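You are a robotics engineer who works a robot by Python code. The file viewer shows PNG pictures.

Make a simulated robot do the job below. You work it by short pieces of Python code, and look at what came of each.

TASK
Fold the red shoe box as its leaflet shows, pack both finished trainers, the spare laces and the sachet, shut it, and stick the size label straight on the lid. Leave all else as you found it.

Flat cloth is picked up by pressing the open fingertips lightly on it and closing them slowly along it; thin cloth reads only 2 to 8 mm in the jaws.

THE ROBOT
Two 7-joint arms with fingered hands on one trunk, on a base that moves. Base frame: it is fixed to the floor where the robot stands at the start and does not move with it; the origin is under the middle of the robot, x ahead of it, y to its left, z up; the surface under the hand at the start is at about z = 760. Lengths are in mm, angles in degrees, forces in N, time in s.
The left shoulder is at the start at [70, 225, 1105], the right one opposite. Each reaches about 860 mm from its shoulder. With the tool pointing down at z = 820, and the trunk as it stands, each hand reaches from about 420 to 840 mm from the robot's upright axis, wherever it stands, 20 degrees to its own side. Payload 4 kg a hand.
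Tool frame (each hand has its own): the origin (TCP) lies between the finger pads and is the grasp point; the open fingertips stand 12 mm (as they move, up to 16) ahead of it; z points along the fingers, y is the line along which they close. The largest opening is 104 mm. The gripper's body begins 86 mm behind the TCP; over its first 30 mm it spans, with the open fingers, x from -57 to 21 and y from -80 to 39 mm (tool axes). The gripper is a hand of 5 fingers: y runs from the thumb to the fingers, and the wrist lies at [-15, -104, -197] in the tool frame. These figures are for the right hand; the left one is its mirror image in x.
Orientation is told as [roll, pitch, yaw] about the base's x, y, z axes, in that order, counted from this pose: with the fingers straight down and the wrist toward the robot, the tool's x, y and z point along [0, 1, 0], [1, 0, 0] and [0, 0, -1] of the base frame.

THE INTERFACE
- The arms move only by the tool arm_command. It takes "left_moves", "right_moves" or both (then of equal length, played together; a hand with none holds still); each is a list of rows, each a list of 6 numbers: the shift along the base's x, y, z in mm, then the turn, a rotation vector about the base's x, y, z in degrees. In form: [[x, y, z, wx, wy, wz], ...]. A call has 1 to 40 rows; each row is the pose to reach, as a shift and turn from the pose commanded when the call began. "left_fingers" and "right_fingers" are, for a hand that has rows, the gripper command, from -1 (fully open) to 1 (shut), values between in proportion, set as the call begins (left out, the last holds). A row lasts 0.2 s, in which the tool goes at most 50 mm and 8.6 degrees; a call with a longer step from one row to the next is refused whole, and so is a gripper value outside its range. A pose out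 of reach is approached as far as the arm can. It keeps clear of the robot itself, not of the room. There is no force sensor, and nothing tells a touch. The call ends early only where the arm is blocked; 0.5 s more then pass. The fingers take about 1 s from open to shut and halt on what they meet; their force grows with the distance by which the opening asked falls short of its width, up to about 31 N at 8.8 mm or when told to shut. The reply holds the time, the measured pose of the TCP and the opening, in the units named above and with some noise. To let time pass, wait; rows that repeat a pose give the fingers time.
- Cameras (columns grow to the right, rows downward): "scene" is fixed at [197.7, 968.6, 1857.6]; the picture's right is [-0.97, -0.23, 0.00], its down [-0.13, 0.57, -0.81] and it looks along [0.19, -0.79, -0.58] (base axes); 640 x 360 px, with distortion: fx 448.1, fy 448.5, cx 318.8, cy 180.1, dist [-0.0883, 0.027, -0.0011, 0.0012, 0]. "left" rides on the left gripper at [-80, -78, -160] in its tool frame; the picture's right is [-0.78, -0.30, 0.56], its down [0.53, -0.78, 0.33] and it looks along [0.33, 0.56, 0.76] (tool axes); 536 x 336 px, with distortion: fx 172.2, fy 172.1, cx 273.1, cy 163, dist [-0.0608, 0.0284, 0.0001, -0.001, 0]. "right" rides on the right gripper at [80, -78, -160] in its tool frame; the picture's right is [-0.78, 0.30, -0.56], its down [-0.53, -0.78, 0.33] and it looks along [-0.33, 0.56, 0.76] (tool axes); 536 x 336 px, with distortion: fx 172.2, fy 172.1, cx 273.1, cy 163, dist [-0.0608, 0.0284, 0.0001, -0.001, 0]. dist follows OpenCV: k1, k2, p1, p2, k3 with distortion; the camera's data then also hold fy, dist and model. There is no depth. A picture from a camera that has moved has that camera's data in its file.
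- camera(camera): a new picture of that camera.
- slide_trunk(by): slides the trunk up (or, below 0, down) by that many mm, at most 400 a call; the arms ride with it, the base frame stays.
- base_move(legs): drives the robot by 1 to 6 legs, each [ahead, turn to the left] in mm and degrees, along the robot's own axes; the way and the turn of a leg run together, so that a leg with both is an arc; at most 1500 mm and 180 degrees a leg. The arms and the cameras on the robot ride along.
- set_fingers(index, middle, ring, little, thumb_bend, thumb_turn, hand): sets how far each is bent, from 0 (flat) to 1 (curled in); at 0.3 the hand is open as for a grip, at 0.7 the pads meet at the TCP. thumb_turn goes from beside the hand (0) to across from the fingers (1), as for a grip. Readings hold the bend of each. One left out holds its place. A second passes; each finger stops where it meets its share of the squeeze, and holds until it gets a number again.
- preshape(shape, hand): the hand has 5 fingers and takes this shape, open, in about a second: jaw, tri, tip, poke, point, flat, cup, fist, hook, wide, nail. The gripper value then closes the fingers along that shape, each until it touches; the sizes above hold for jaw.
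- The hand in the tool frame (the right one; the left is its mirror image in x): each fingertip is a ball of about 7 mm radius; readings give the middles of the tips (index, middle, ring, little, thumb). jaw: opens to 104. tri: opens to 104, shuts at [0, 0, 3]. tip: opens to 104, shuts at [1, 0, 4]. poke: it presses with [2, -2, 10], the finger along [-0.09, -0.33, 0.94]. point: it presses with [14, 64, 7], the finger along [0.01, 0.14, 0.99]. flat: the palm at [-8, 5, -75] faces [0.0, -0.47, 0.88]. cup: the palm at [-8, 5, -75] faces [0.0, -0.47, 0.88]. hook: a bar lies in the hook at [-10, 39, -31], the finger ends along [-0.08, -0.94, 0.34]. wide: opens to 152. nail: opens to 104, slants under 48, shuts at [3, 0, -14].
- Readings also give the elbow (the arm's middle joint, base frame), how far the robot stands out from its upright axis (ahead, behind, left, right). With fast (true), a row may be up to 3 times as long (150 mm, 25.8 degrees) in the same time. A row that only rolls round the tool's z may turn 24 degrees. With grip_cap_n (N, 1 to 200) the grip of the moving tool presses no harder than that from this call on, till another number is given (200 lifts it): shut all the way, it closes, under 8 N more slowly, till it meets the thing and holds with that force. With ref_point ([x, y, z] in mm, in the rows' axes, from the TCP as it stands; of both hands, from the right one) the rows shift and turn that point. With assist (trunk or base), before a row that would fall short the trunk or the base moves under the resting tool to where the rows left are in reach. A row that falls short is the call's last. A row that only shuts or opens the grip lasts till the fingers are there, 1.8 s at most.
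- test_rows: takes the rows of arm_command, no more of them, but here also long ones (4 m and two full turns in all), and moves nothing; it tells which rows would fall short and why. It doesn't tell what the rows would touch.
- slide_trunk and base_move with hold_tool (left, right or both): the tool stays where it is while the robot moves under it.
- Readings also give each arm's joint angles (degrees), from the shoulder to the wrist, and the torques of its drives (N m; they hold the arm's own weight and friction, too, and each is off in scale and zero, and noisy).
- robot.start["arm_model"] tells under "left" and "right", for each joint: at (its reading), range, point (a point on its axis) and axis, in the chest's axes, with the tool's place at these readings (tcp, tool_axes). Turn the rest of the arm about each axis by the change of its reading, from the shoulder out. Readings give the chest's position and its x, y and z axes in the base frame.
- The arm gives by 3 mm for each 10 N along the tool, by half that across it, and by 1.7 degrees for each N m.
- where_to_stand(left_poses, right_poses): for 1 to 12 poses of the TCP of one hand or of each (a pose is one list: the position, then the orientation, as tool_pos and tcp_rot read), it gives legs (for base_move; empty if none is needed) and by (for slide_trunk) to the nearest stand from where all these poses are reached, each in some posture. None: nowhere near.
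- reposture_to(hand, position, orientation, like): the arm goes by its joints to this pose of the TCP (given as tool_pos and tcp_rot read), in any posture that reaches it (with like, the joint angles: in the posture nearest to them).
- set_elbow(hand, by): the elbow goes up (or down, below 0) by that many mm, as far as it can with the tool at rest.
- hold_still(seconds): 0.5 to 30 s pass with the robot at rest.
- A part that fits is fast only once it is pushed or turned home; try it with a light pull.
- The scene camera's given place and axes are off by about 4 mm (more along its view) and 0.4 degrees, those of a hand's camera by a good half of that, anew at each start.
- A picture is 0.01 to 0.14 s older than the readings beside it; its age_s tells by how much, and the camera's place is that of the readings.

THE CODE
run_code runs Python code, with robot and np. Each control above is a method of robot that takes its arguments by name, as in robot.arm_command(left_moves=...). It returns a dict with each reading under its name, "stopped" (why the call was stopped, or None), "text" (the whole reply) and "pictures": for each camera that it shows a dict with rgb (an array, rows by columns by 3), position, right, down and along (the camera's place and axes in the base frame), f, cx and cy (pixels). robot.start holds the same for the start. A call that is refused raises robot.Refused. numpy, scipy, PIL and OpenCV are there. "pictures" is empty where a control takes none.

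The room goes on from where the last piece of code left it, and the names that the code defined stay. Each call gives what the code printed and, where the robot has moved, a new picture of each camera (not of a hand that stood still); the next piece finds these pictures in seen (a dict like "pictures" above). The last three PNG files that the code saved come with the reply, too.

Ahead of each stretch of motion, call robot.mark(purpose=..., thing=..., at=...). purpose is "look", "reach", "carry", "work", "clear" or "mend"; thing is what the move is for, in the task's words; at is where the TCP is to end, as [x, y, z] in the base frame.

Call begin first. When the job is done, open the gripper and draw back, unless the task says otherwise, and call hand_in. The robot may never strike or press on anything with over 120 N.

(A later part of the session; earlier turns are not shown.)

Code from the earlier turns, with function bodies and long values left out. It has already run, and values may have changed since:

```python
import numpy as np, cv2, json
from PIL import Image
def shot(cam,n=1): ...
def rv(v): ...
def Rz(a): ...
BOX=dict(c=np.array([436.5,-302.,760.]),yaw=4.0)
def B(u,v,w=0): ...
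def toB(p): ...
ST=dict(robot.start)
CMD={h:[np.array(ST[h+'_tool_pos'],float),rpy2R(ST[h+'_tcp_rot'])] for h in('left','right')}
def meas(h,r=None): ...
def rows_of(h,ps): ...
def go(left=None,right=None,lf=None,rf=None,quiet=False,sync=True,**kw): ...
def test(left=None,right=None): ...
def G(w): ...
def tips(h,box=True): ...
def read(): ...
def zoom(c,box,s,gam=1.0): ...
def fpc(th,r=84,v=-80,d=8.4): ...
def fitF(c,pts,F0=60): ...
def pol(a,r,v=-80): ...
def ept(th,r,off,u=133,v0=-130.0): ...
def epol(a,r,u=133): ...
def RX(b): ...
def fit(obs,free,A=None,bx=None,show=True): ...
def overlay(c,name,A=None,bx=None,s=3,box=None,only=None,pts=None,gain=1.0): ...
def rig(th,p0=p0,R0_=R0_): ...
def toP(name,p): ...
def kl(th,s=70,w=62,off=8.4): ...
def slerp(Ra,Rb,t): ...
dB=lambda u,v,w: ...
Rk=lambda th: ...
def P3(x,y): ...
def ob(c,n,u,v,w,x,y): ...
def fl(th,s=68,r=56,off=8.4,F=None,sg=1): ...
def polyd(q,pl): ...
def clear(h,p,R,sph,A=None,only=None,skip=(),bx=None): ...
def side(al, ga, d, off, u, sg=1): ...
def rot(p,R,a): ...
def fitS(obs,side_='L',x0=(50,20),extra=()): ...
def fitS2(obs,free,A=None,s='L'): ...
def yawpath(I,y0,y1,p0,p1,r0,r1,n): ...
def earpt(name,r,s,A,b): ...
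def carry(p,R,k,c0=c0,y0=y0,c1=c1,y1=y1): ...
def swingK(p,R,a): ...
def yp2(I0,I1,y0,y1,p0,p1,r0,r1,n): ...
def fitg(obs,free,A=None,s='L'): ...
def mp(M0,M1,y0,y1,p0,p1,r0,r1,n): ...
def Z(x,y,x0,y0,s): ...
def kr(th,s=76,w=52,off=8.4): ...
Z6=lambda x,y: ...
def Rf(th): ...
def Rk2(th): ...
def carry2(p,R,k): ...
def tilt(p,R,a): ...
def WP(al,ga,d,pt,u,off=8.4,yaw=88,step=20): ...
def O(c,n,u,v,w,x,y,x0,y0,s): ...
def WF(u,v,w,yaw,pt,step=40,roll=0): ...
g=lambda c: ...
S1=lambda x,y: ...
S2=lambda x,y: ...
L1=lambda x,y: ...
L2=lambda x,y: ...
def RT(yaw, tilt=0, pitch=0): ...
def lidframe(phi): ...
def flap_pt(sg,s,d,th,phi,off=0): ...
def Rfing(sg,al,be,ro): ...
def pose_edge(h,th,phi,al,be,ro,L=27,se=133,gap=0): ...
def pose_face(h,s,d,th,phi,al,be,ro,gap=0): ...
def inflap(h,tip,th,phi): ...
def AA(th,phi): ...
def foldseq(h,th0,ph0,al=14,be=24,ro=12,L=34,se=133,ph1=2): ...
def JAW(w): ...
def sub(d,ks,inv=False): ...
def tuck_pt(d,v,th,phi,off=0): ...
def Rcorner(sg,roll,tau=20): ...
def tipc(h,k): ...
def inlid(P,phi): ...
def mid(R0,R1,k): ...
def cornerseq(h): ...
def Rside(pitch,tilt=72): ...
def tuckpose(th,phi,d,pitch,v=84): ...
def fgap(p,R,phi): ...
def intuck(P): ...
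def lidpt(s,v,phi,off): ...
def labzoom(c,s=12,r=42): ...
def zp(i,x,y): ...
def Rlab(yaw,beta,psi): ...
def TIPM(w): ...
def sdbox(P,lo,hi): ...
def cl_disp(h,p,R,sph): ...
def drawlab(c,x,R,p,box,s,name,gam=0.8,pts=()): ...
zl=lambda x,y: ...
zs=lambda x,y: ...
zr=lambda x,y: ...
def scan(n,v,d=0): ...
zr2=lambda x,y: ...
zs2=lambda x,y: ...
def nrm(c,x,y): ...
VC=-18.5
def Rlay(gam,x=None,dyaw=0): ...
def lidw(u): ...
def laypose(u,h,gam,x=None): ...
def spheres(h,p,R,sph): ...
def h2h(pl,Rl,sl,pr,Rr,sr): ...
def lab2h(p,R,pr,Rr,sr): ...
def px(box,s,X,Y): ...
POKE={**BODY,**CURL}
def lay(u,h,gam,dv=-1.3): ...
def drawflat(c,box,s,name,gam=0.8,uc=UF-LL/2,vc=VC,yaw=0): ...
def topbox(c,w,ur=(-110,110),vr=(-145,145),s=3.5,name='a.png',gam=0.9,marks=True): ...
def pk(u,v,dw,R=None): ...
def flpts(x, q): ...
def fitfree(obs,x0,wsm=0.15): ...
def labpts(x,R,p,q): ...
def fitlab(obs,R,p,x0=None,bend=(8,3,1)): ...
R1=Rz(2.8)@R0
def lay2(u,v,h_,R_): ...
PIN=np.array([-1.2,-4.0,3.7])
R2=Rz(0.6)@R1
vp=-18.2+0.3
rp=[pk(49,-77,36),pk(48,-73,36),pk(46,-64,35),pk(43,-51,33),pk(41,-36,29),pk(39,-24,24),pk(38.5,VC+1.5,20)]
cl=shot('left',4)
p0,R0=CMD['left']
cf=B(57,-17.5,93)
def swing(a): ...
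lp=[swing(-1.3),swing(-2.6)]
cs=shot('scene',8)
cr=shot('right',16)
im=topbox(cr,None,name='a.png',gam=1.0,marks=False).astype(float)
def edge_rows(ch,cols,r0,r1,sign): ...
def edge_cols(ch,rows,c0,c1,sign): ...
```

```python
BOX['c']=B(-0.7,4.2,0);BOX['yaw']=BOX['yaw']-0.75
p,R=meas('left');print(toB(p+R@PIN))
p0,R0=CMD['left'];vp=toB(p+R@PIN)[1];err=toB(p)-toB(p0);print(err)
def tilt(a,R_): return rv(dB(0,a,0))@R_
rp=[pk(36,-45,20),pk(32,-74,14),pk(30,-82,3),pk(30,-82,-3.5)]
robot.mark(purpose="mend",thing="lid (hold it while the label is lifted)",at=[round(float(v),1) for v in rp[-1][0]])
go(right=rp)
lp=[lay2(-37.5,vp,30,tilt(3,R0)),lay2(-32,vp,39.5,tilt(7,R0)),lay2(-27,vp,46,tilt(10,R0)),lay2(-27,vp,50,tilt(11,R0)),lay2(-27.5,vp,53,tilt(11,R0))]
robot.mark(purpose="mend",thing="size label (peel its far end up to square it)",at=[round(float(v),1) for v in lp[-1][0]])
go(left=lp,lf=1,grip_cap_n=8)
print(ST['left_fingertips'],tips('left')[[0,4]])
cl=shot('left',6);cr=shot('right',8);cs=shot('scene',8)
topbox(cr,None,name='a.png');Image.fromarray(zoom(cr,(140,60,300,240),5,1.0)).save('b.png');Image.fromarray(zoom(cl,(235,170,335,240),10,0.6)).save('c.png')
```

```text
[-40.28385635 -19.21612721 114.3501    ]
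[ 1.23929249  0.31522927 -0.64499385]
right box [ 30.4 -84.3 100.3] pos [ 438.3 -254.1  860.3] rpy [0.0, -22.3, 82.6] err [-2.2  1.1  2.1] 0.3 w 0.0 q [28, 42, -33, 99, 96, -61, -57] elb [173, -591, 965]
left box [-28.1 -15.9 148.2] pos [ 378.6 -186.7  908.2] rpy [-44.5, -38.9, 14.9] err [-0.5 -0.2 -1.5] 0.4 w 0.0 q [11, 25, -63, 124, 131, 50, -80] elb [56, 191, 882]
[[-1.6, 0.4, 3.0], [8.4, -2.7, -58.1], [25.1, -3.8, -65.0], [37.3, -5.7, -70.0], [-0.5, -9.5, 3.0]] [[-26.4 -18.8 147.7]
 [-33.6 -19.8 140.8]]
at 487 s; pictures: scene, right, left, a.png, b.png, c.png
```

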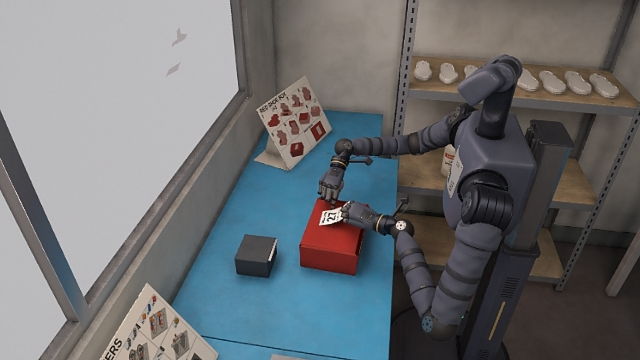

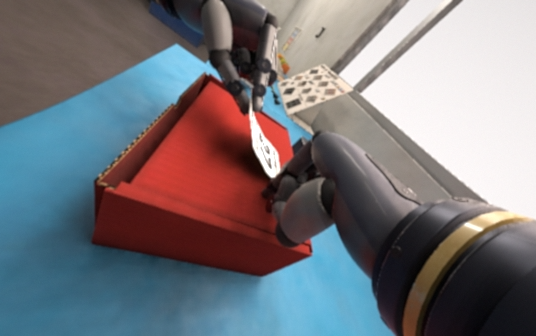

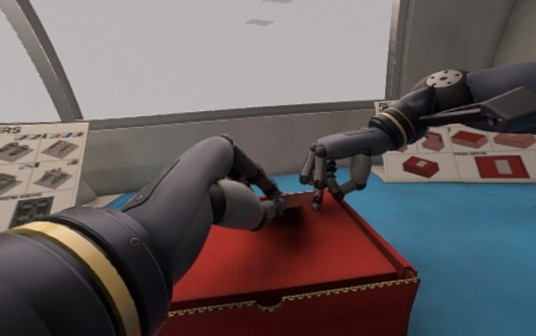

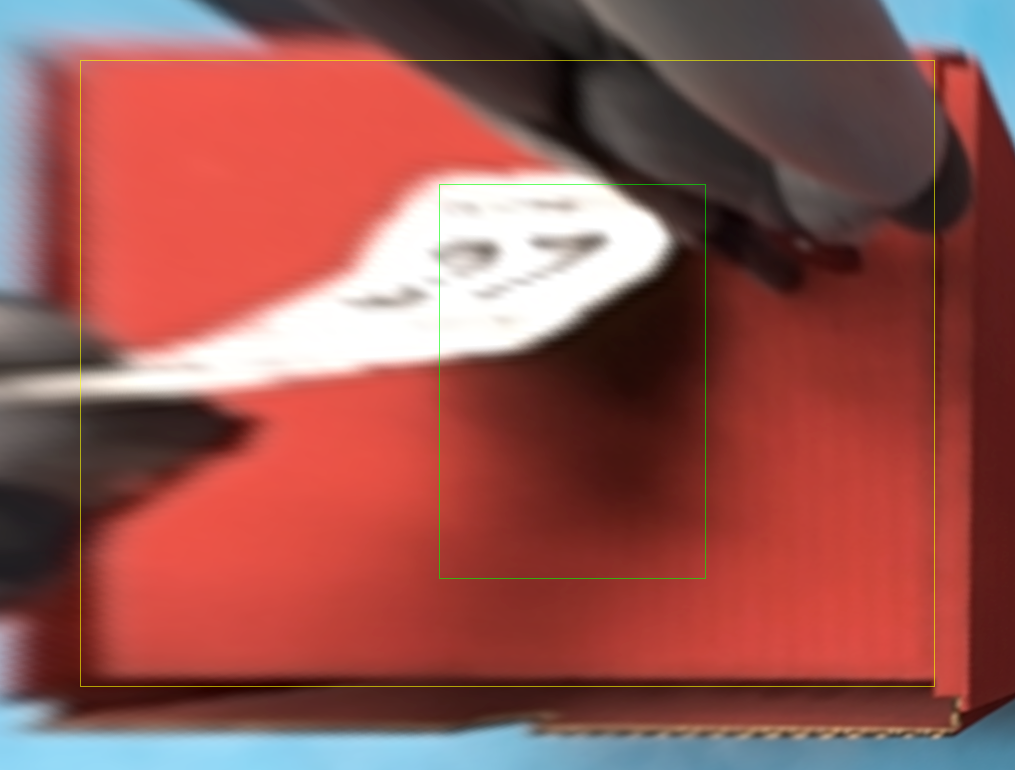

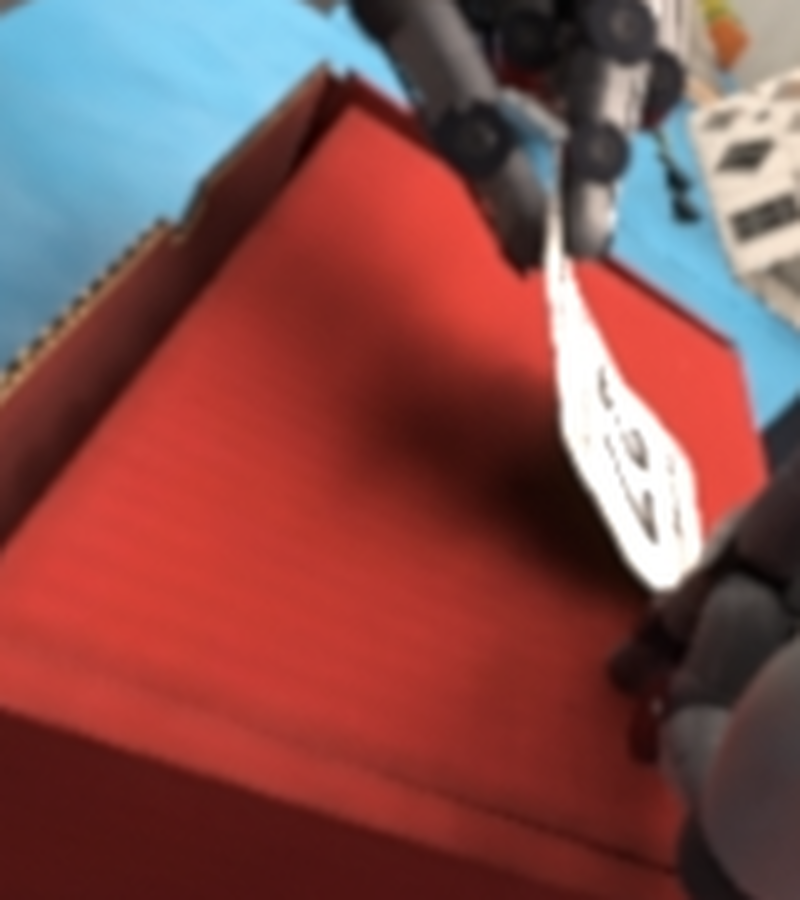

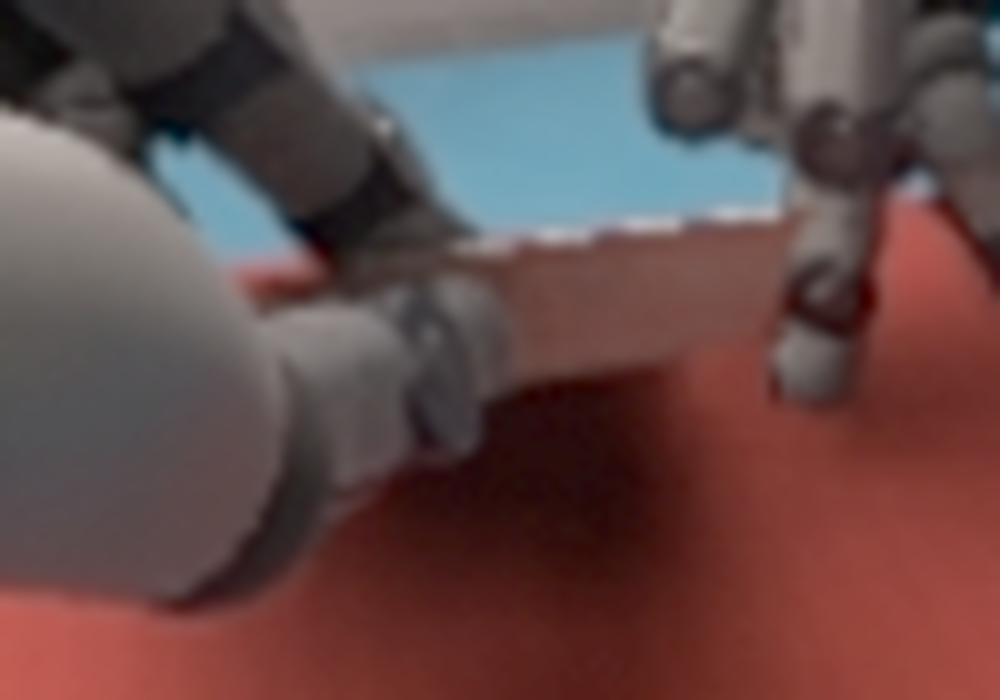

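```python
R3=Rz(-1.6)@R0;err=np.array([0.8,0.5,-1.0]);v3=vp+1.6
lp=[lay2(-32.5,vp+0.6,49,tilt(8,Rz(-0.7)@R0)),lay2(-36.5,vp+1.2,43,tilt(4,Rz(-1.3)@R0)),lay2(-39,v3,38,tilt(1,R3)),lay2(-39.5,v3,36,R3)]
rp=[pk(31,-80,12),pk(34,-64,25),pk(37,-42,28),pk(38.5,-24,27)]
robot.mark(purpose="mend",thing="size label (lay it square)",at=[round(float(v),1) for v in lp[-1][0]])
go(left=lp,right=rp)
print(ST['left_fingertips'],tips('left')[[0,4]])
cl=shot('left',6);cr=shot('right',14);cs=shot('scene',8)
im=topbox(cr,None,name='a.png',gam=1.0,marks=False).astype(float);topbox(cr,None,name='a.png');topbox(cs,None,name='b.png');
```

```text
left box [-39.3 -15.1 130.1] pos [ 367.4 -186.1  890.1] rpy [-48.2, -49.2, 15.7] err [ 0.5 -0.8 -3. ] 0.1 w 0.0 q [6, 26, -63, 117, 104, 41, -62] elb [23, 195, 880]
right box [ 40.1 -24.2 129.1] pos [ 447.  -193.9  889.1] rpy [0.1, -22.1, 82.7] err [-1.   3.2  0.3] 0.1 w 0.0 q [34, 36, -38, 100, 89, -61, -46] elb [206, -558, 963]
[[-1.6, 0.4, 3.0], [8.4, -2.7, -58.1], [25.1, -3.8, -65.0], [37.3, -5.7, -70.0], [-0.5, -9.5, 3.0]] [[-37.6 -18.1 129.9]
 [-43.5 -18.9 121.8]]
at 489 s; pictures: scene, right, left, a.png, b.png
```

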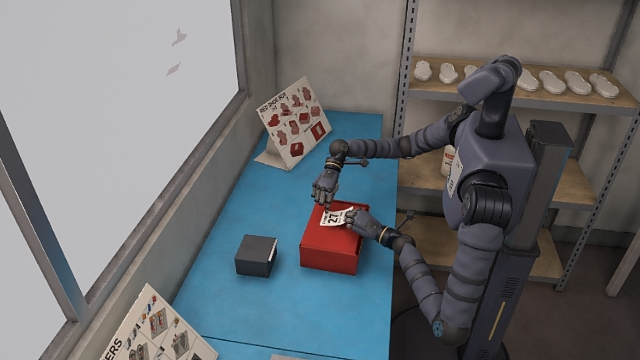

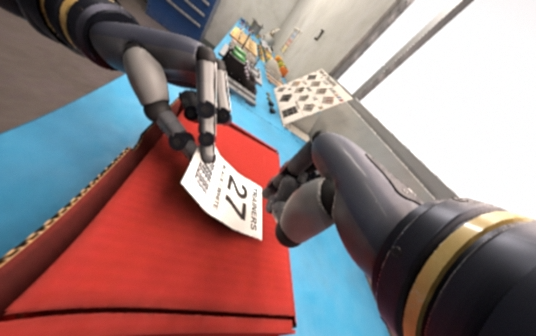

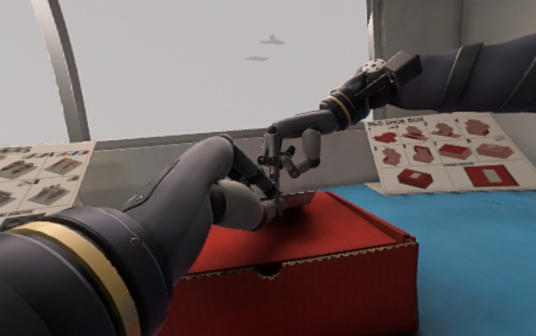

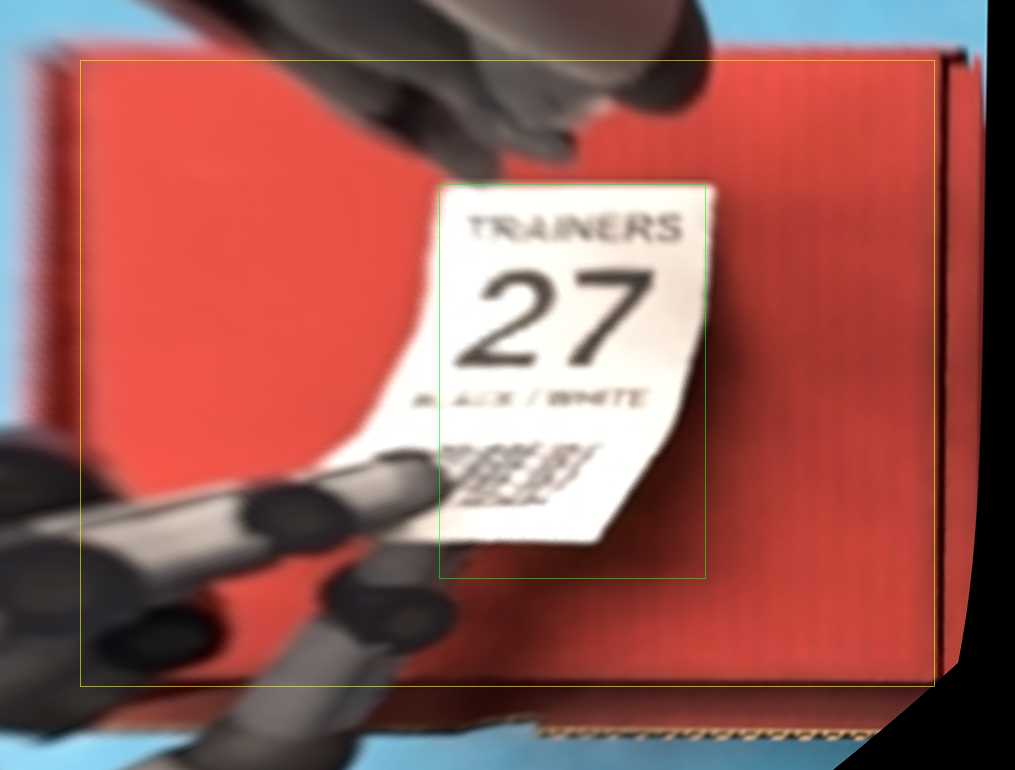

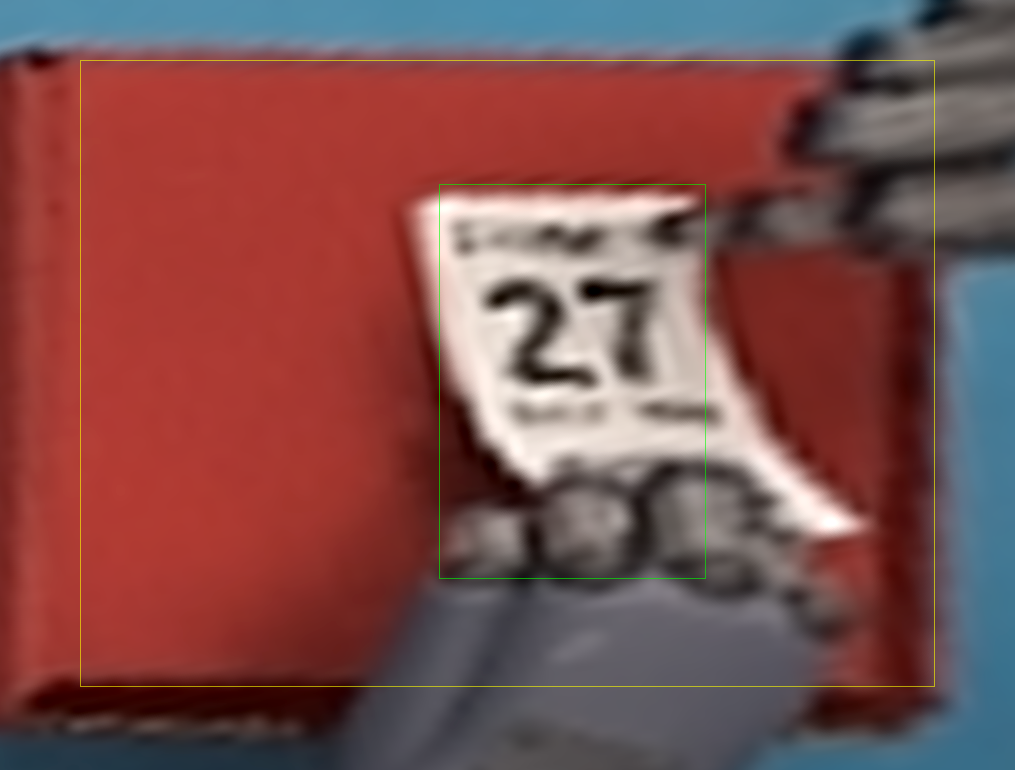

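```python
print('back edge',edge_rows(2,list(range(90,170,8))+list(range(730,920,8)),25,85,-1))
print('front edge',edge_rows(0,list(range(620,880,8)),665,700,-1))
print('label far',edge_rows(1,list(range(520,705,5)),168,200,1))
p0,R0=CMD['left']
lp=[(p0+dB(-0.8,0,-5),R0),(p0+dB(-1.3,0,-9.5),R0),(p0+dB(-1.5,0,-12.5),R0)]
rp=[pk(38.5,-23,23),pk(38.5,-22,19),pk(38.5,-21,16)]
robot.mark(purpose="carry",thing="size label",at=[round(float(v),1) for v in lp[-1][0]])
go(left=lp,right=rp)
print(ST['left_fingertips'],tips('left')[[0,4]],tips('right')[0])
cr=shot('right',14);cs=shot('scene',8)
im=topbox(cr,None,name='a.png',gam=1.0,marks=False).astype(float);topbox(cr,None,name='a.png');topbox(cs,None,name='b.png');
print('front edge',edge_rows(0,list(range(620,860,8)),665,700,-1))
print('label far',edge_rows(1,list(range(610,700,4)),168,200,1))
print('label right far strip',edge_cols(1,range(200,305,5),690,730,-1))
print('label left far strip',edge_cols(1,range(205,305,5),420,460,1))
```

```text
back edge (np.float64(-0.25539530639157715), np.float64(46.522743639016134), np.float64(1.4564582516567142))
front edge (np.float64(-0.3240995736194127), np.float64(678.472764699081), np.float64(0.18697256437158907))
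label far (np.float64(0.025132503880678562), np.float64(184.64731429574394), np.float64(0.23996558840074134))
left box [-40.3 -14.8 118.9] pos [ 366.4 -185.8  878.9] rpy [-48.3, -49.1, 15.8] err [ 1.  -0.5 -1.7] 0.1 w 0.0 q [6, 26, -64, 115, 101, 41, -59] elb [19, 196, 879]
right box [ 39.8 -24.3 116.1] pos [ 446.7 -194.   876.1] rpy [0.1, -22.1, 82.7] err [-1.3  0.1 -1.7] 0.1 w 0.0 q [33, 35, -38, 99, 89, -60, -48] elb [203, -556, 956]
[[-1.6, 0.4, 3.0], [8.4, -2.7, -58.1], [25.1, -3.8, -65.0], [37.3, -5.7, -70.0], [-0.5, -9.5, 3.0]] [[-38.6 -17.8 118.7]
 [-44.5 -18.6 110.7]] [ 38.2 -22.3 114.2]
front edge (np.float64(-0.26216576327119195), np.float64(681.076136839544), np.float64(0.16698667169504358))
label far (np.float64(-0.9663912818206545), np.float64(187.70391524212857), np.float64(0.2506316361795097))
label right far strip (np.float64(0.05567984832612293), np.float64(713.3555398855196), np.float64(0.31289375666429864))
label left far strip (np.float64(1.545937543861912), np.float64(439.82766820039245), np.float64(0.6996685100104036))
at 490 s; pictures: scene, right, left, a.png, b.png
```

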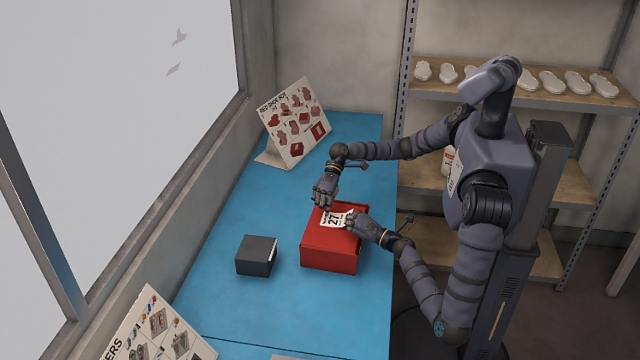

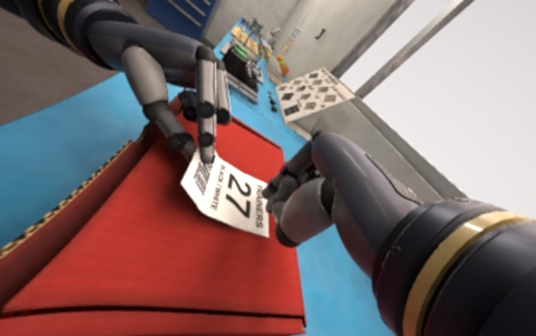

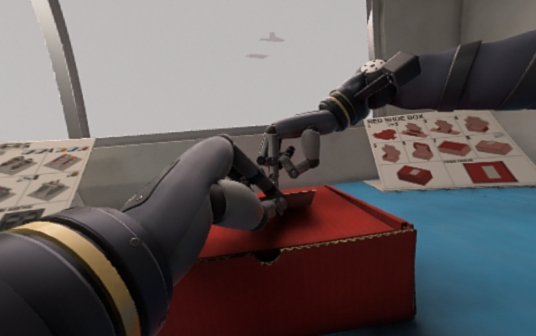

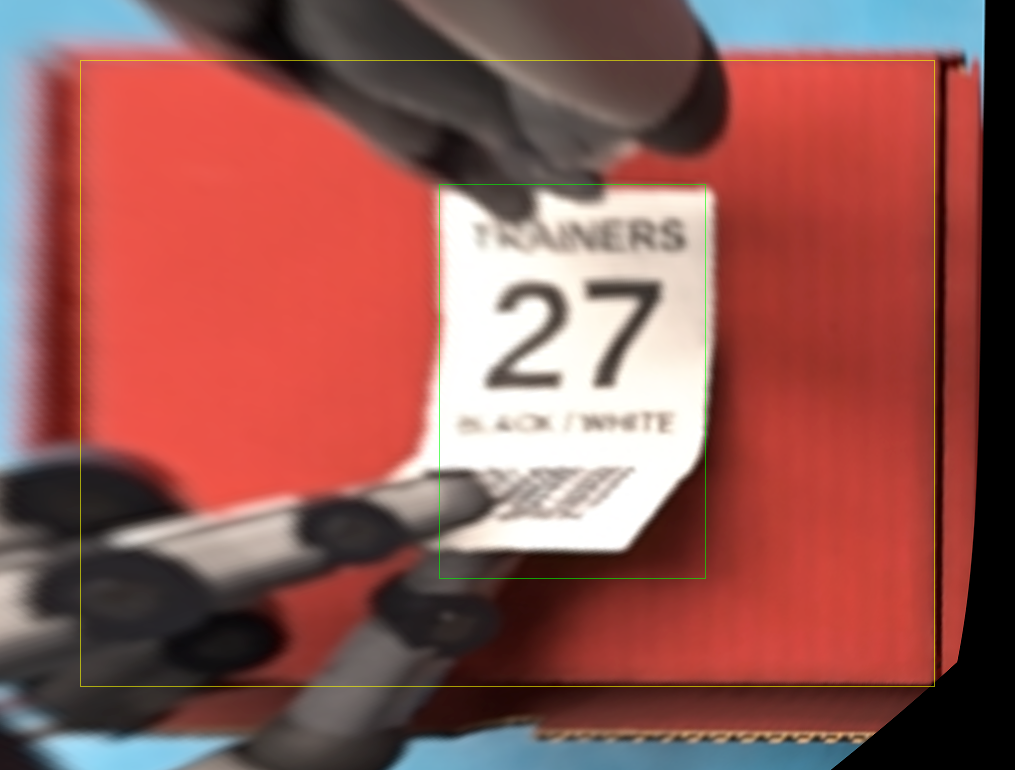

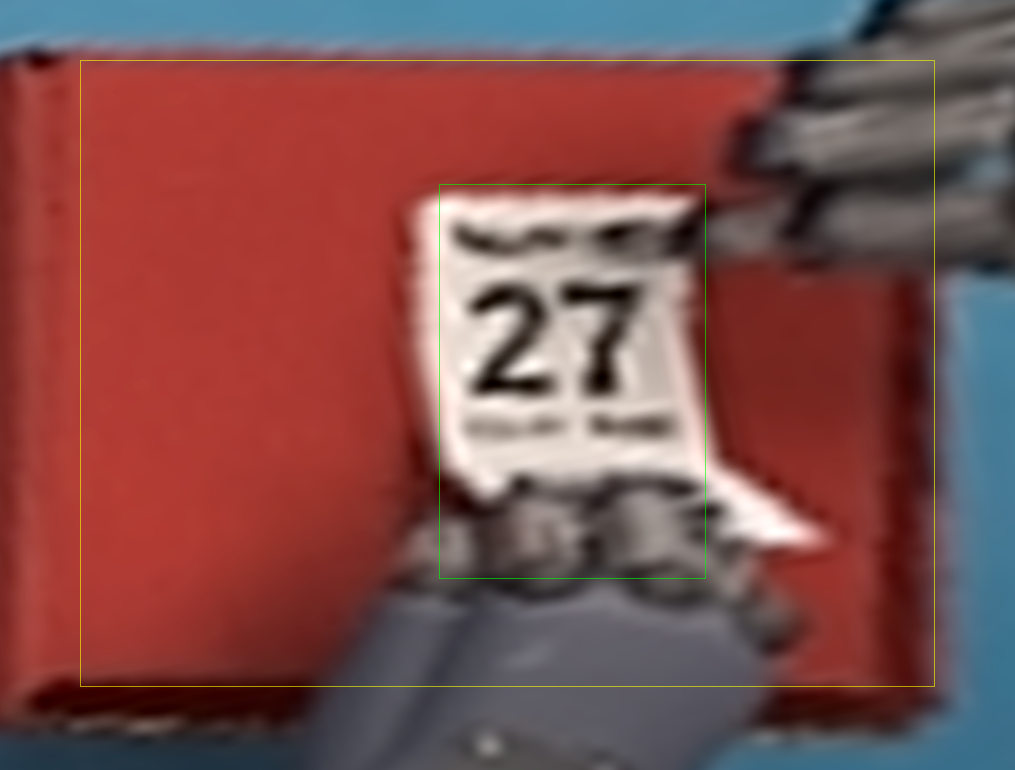

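```python
robot.mark(purpose="work",thing="size label (press the far end on)",at=[round(float(v),1) for v in pk(38,VC,-5)[0]])
go(right=[pk(38,VC-1,4),pk(38,VC,-1.5),pk(38,VC,-5)])
p0,R0=CMD['left']
robot.mark(purpose="clear",thing="size label",at=[round(float(v),1) for v in p0+dB(0,0,1.5)])
t=ST['time_s']
go(left=[(p0,R0),(p0+dB(0,0,0.7),R0),(p0+dB(0,0,1.5),R0)],lf=G(16),grip_cap_n=30)
print(ST['time_s']-t,ST['left_fingertips'],tips('left')[[0,4]],tips('right')[0])
cl=shot('left',6);cr=shot('right',8)
topbox(cr,None,name='a.png');Image.fromarray(zoom(cr,(130,90,290,250),6,1.0)).save('b.png');Image.fromarray(zoom(cl,(235,170,335,240),10,0.6)).save('c.png')
```

```text
right box [ 38.2 -22.5 100.1] pos [ 445.  -192.2  860.1] rpy [-0.1, -22.4, 82.6] err [-2.4 -0.6  3.3] 0.4 w 0.0 q [32, 35, -38, 98, 89, -59, -50] elb [198, -552, 955]
left box [-40.  -13.6 121.2] pos [ 366.7 -184.6  881.2] rpy [-48.1, -49.1, 15.7] err [ 1.3  0.7 -0.9] 0.2 w 21.1 q [6, 26, -63, 116, 101, 41, -59] elb [18, 192, 879]
1.900000000000034 [[-1.1, 14.4, 3.9], [8.5, -2.7, -48.3], [24.9, -7.0, -55.4], [36.3, -8.6, -62.4], [-0.7, -20.0, 3.2]] [[-28.6 -14.4 130.9]
 [-50.7 -19.4 105. ]] [ 36.9 -20.3  98.2]
at 492 s; pictures: scene, right, left, a.png, b.png, c.png
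```

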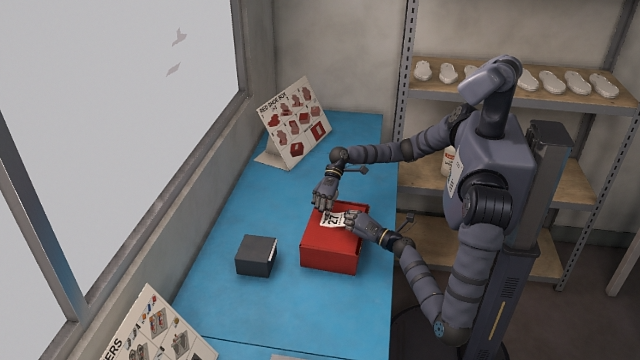

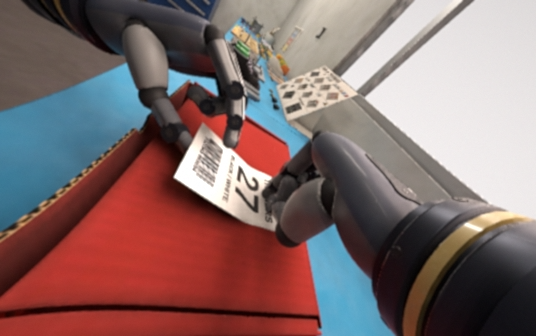

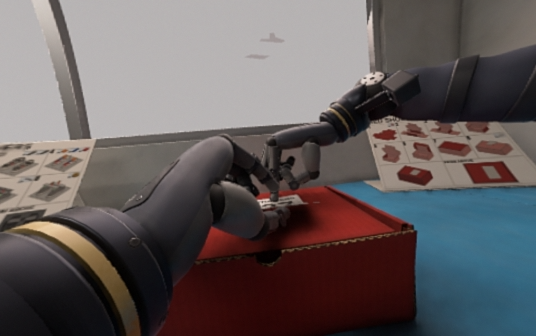

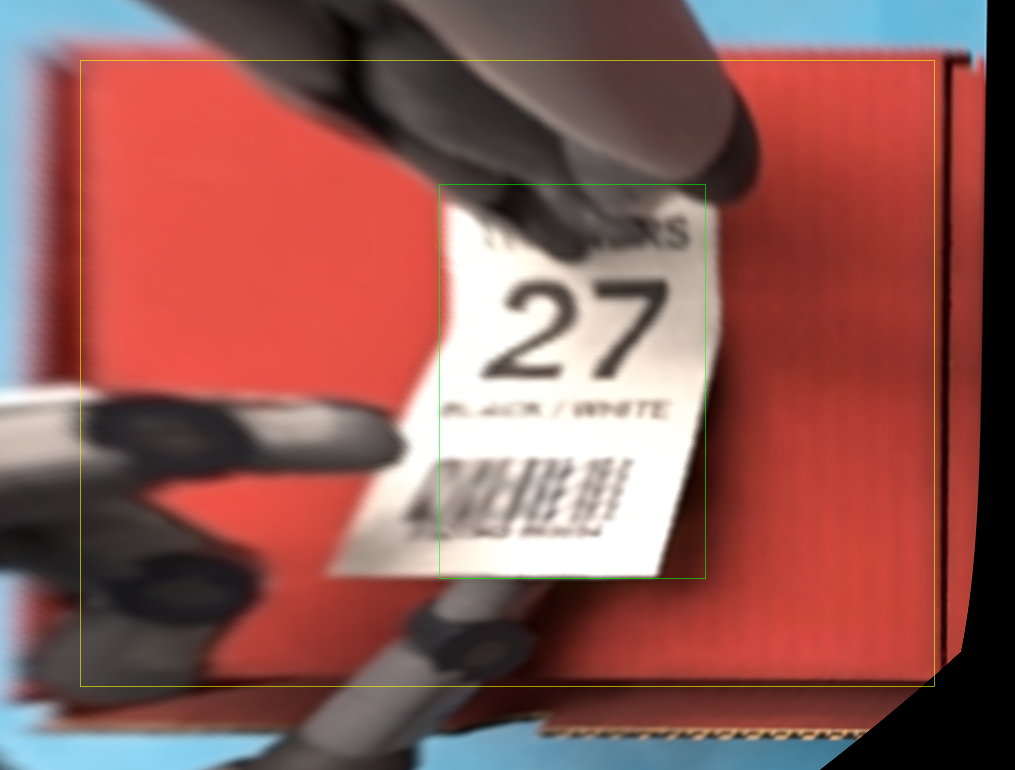

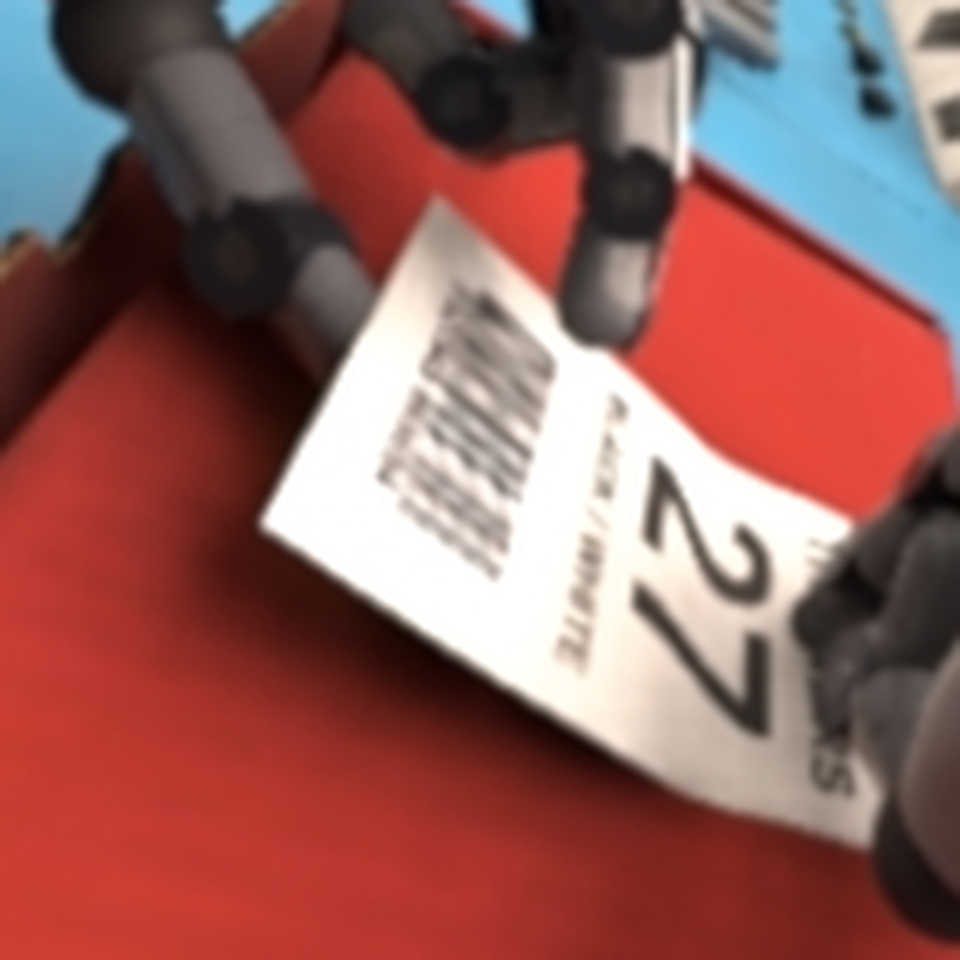

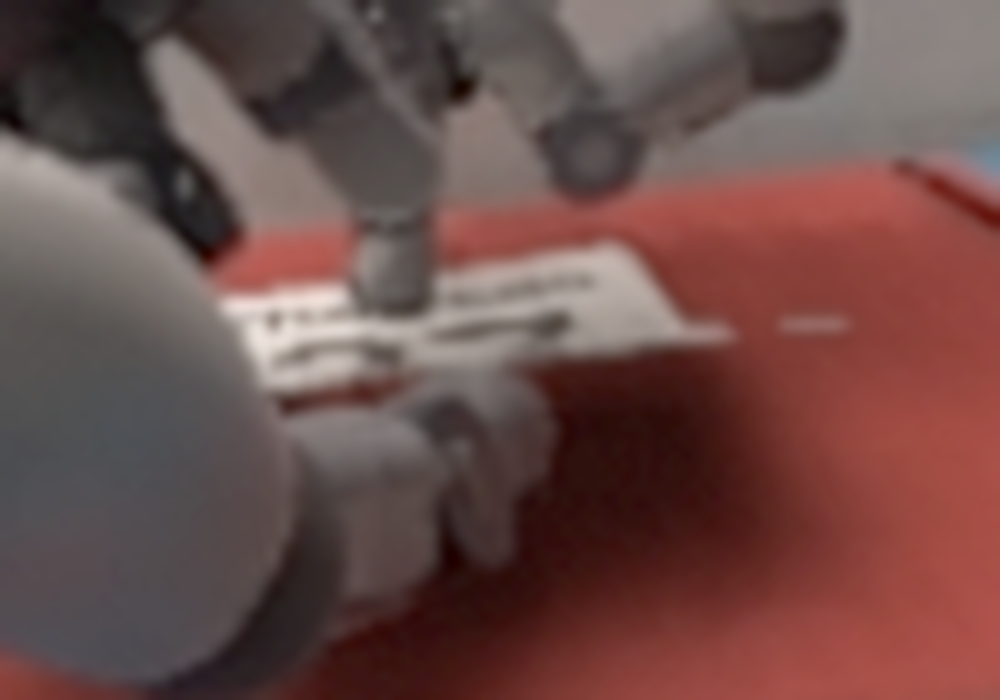

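```python
p0,R0=CMD['left'];TL=TIPM(21);TL['it']=(1.1,14.4,3.9,7);TL['tt']=(0.7,-20,3.2,7)
lp=[(B(*q),R0) for q in [(-48,-14,123),(-64,-12,127),(-92,-5,130),(-122,6,124),(-136,16,100),(-134,22,74)]]
for p_,R_ in lp: print(clear('left',p_,R_,TL))
test(left=lp+[(B(-109,22,72),R0)])
```

```text
(8, 'tt', 'lid')
(12, 'tt', 'lid')
(14, 'tt', 'F')
(29, 'tt', 'F')
(21, 'it', 'F')
(14, 'it', 'F')
every row is in reach
left fingertips at the last pose, as now bent (base frame): [[309.0, -150.0, 841.0], [266.0, -116.0, 846.0], [264.0, -99.0, 837.0], [263.0, -86.0, 834.0], [287.0, -155.0, 815.0]]
at 492 s; pictures: scene
```

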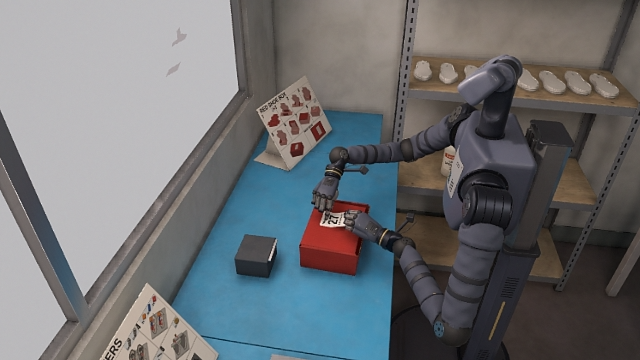

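```python
lp[1]=(B(-64,-12,128),R0);lp[2]=(B(-92,-5,132),R0)
robot.mark(purpose="clear",thing="size label",at=[round(float(v),1) for v in lp[-1][0]])
go(left=lp)
print(tips('left')[[0,4]],tips('right')[0])
cl=shot('left',6);cr=shot('right',8);cs=shot('scene',8)
topbox(cr,None,name='a.png');Image.fromarray(zoom(cr,(0,60,340,336),3,1.0)).save('b.png');topbox(cs,None,name='c.png');
```

```text
left box [-133.3   21.    70.2] pos [ 272.8 -151.6  830.2] rpy [-48.4, -49.3, 16.0] err [ 0.7 -1.  -3.8] 0.2 w 17.6 q [-5, 35, -69, 116, 80, 49, -42] elb [-41, 235, 902]
[[-122.    20.2   80. ]
 [-141.4   16.1   57. ]] [ 36.6 -20.3  98.2]
at 494 s; pictures: scene, left, a.png, b.png, c.png
```

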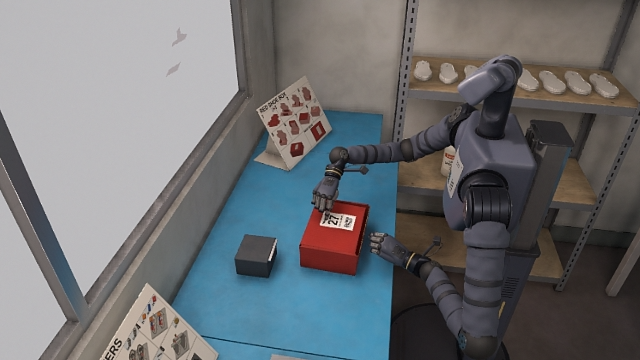

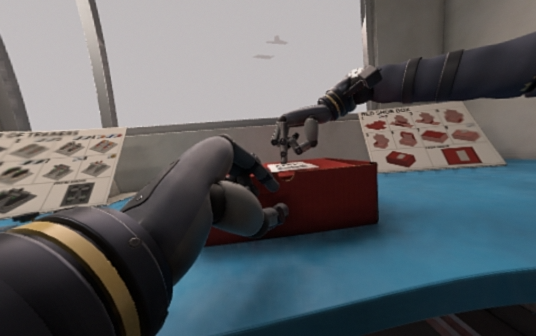

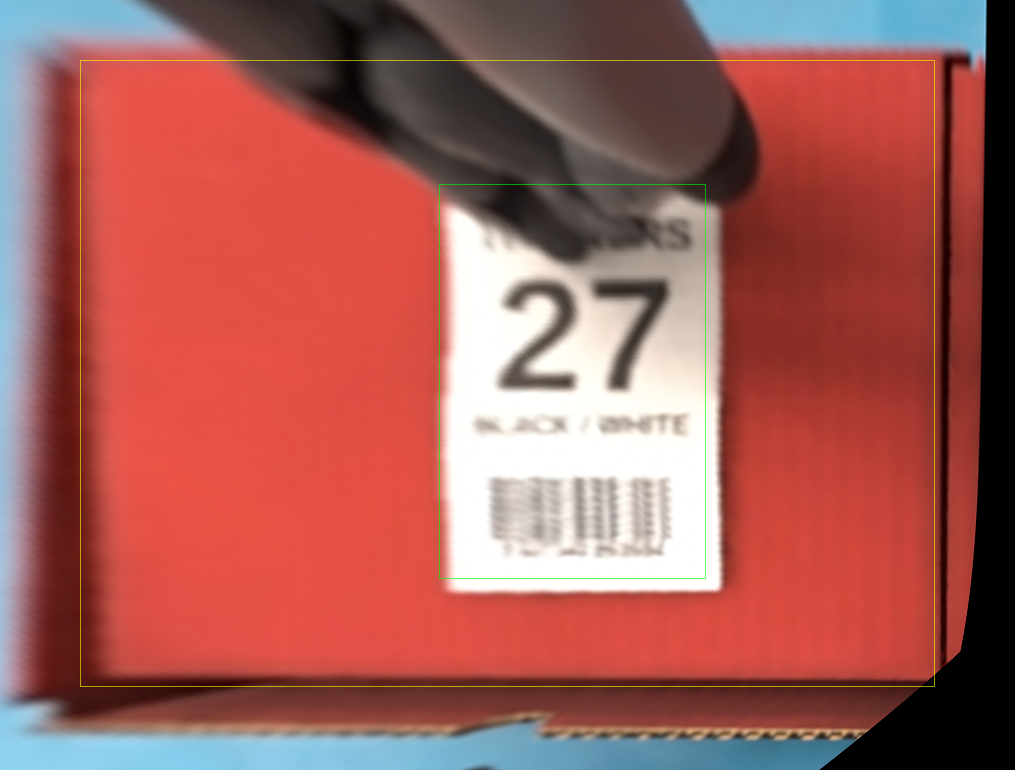

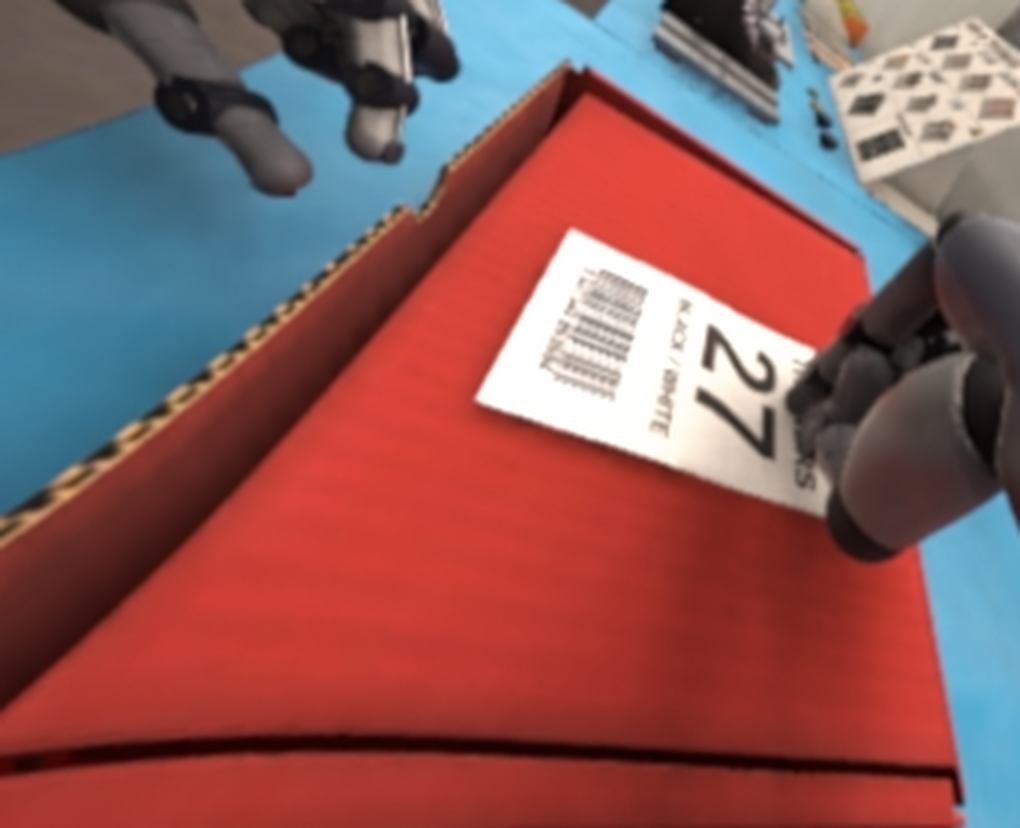

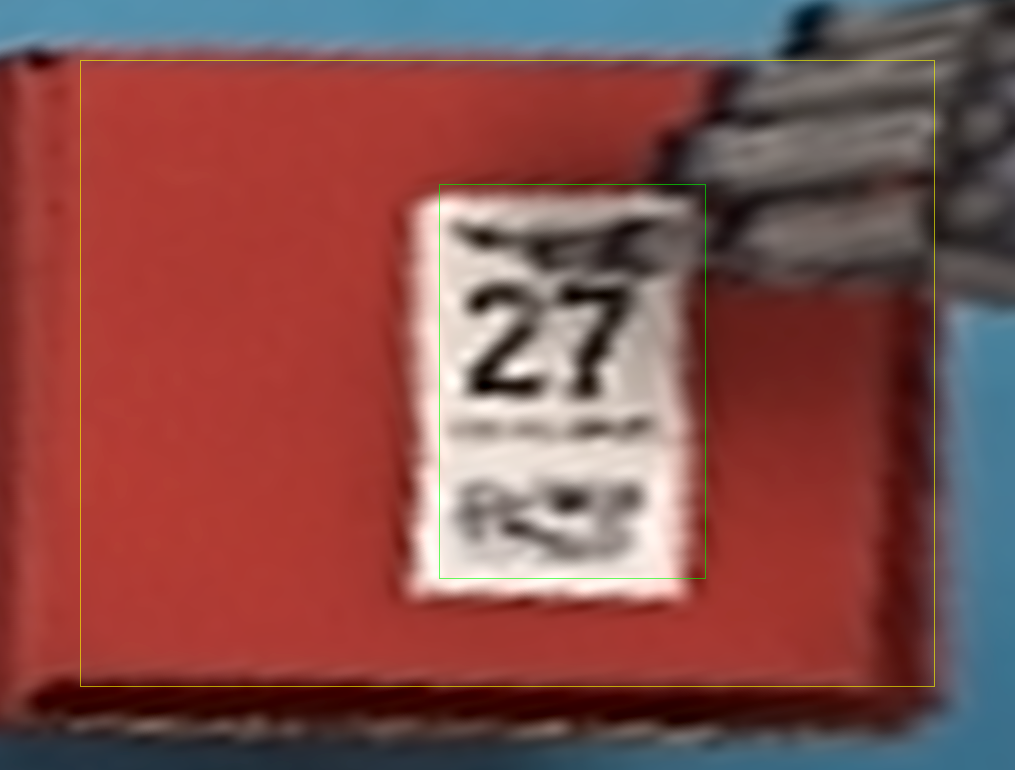

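```python
def dep(u): return -5+(u-38)*4/78
pts_=[(42,VC-22),(42,VC+21),(0,VC+21),(0,VC-22),(-40,VC-22),(-40,VC+21)]
rp=[];cur=(38,VC)
for u,v in pts_:
    rp+=[pk(cur[0],cur[1],10),pk(u,v,9),pk(u,v,dep(u)+2),pk(u,v,dep(u)),pk(u,v,dep(u))];cur=(u,v)
r_=robot.test_rows(right_moves=rows_of('right',rp));print(r_['text'][:200])
pl,Rl=CMD['left'];print(min(h2h(pl+dB(25,0,0),Rl,TL,p_,R_,POKE) for p_,R_ in rp))
if 'every row is in reach' in r_['text']:
    robot.mark(purpose="work",thing="size label (press it on all over)",at=[round(float(v),1) for v in rp[-1][0]])
    go(right=rp)
    print(tips('right')[0])
    cr=shot('right',8);cs=shot('scene',8)
    topbox(cr,None,name='a.png');topbox(cs,None,name='b.png');
```

```text
every row is in reach
right fingertips at the last pose, as now bent (base frame): [[366.0, -170.0, 849.0], [374.0, -195.0, 894.0], [389.0, -202.0, 900.0], [400.0, -208.0, 906.0], [359.0, -190.0, 888.
(48, 'it', 'it')
right box [-39.6  -0.1  95.5] pos [ 366.9 -171.1  855.5] rpy [-0.2, -22.4, 82.6] err [-2.2  0.8  3.8] 0.5 w 0.0 q [24, 39, -41, 114, 79, -52, -39] elb [158, -574, 943]
[-41.6   0.1  92.8]
at 500 s; pictures: scene, right, a.png, b.png
```

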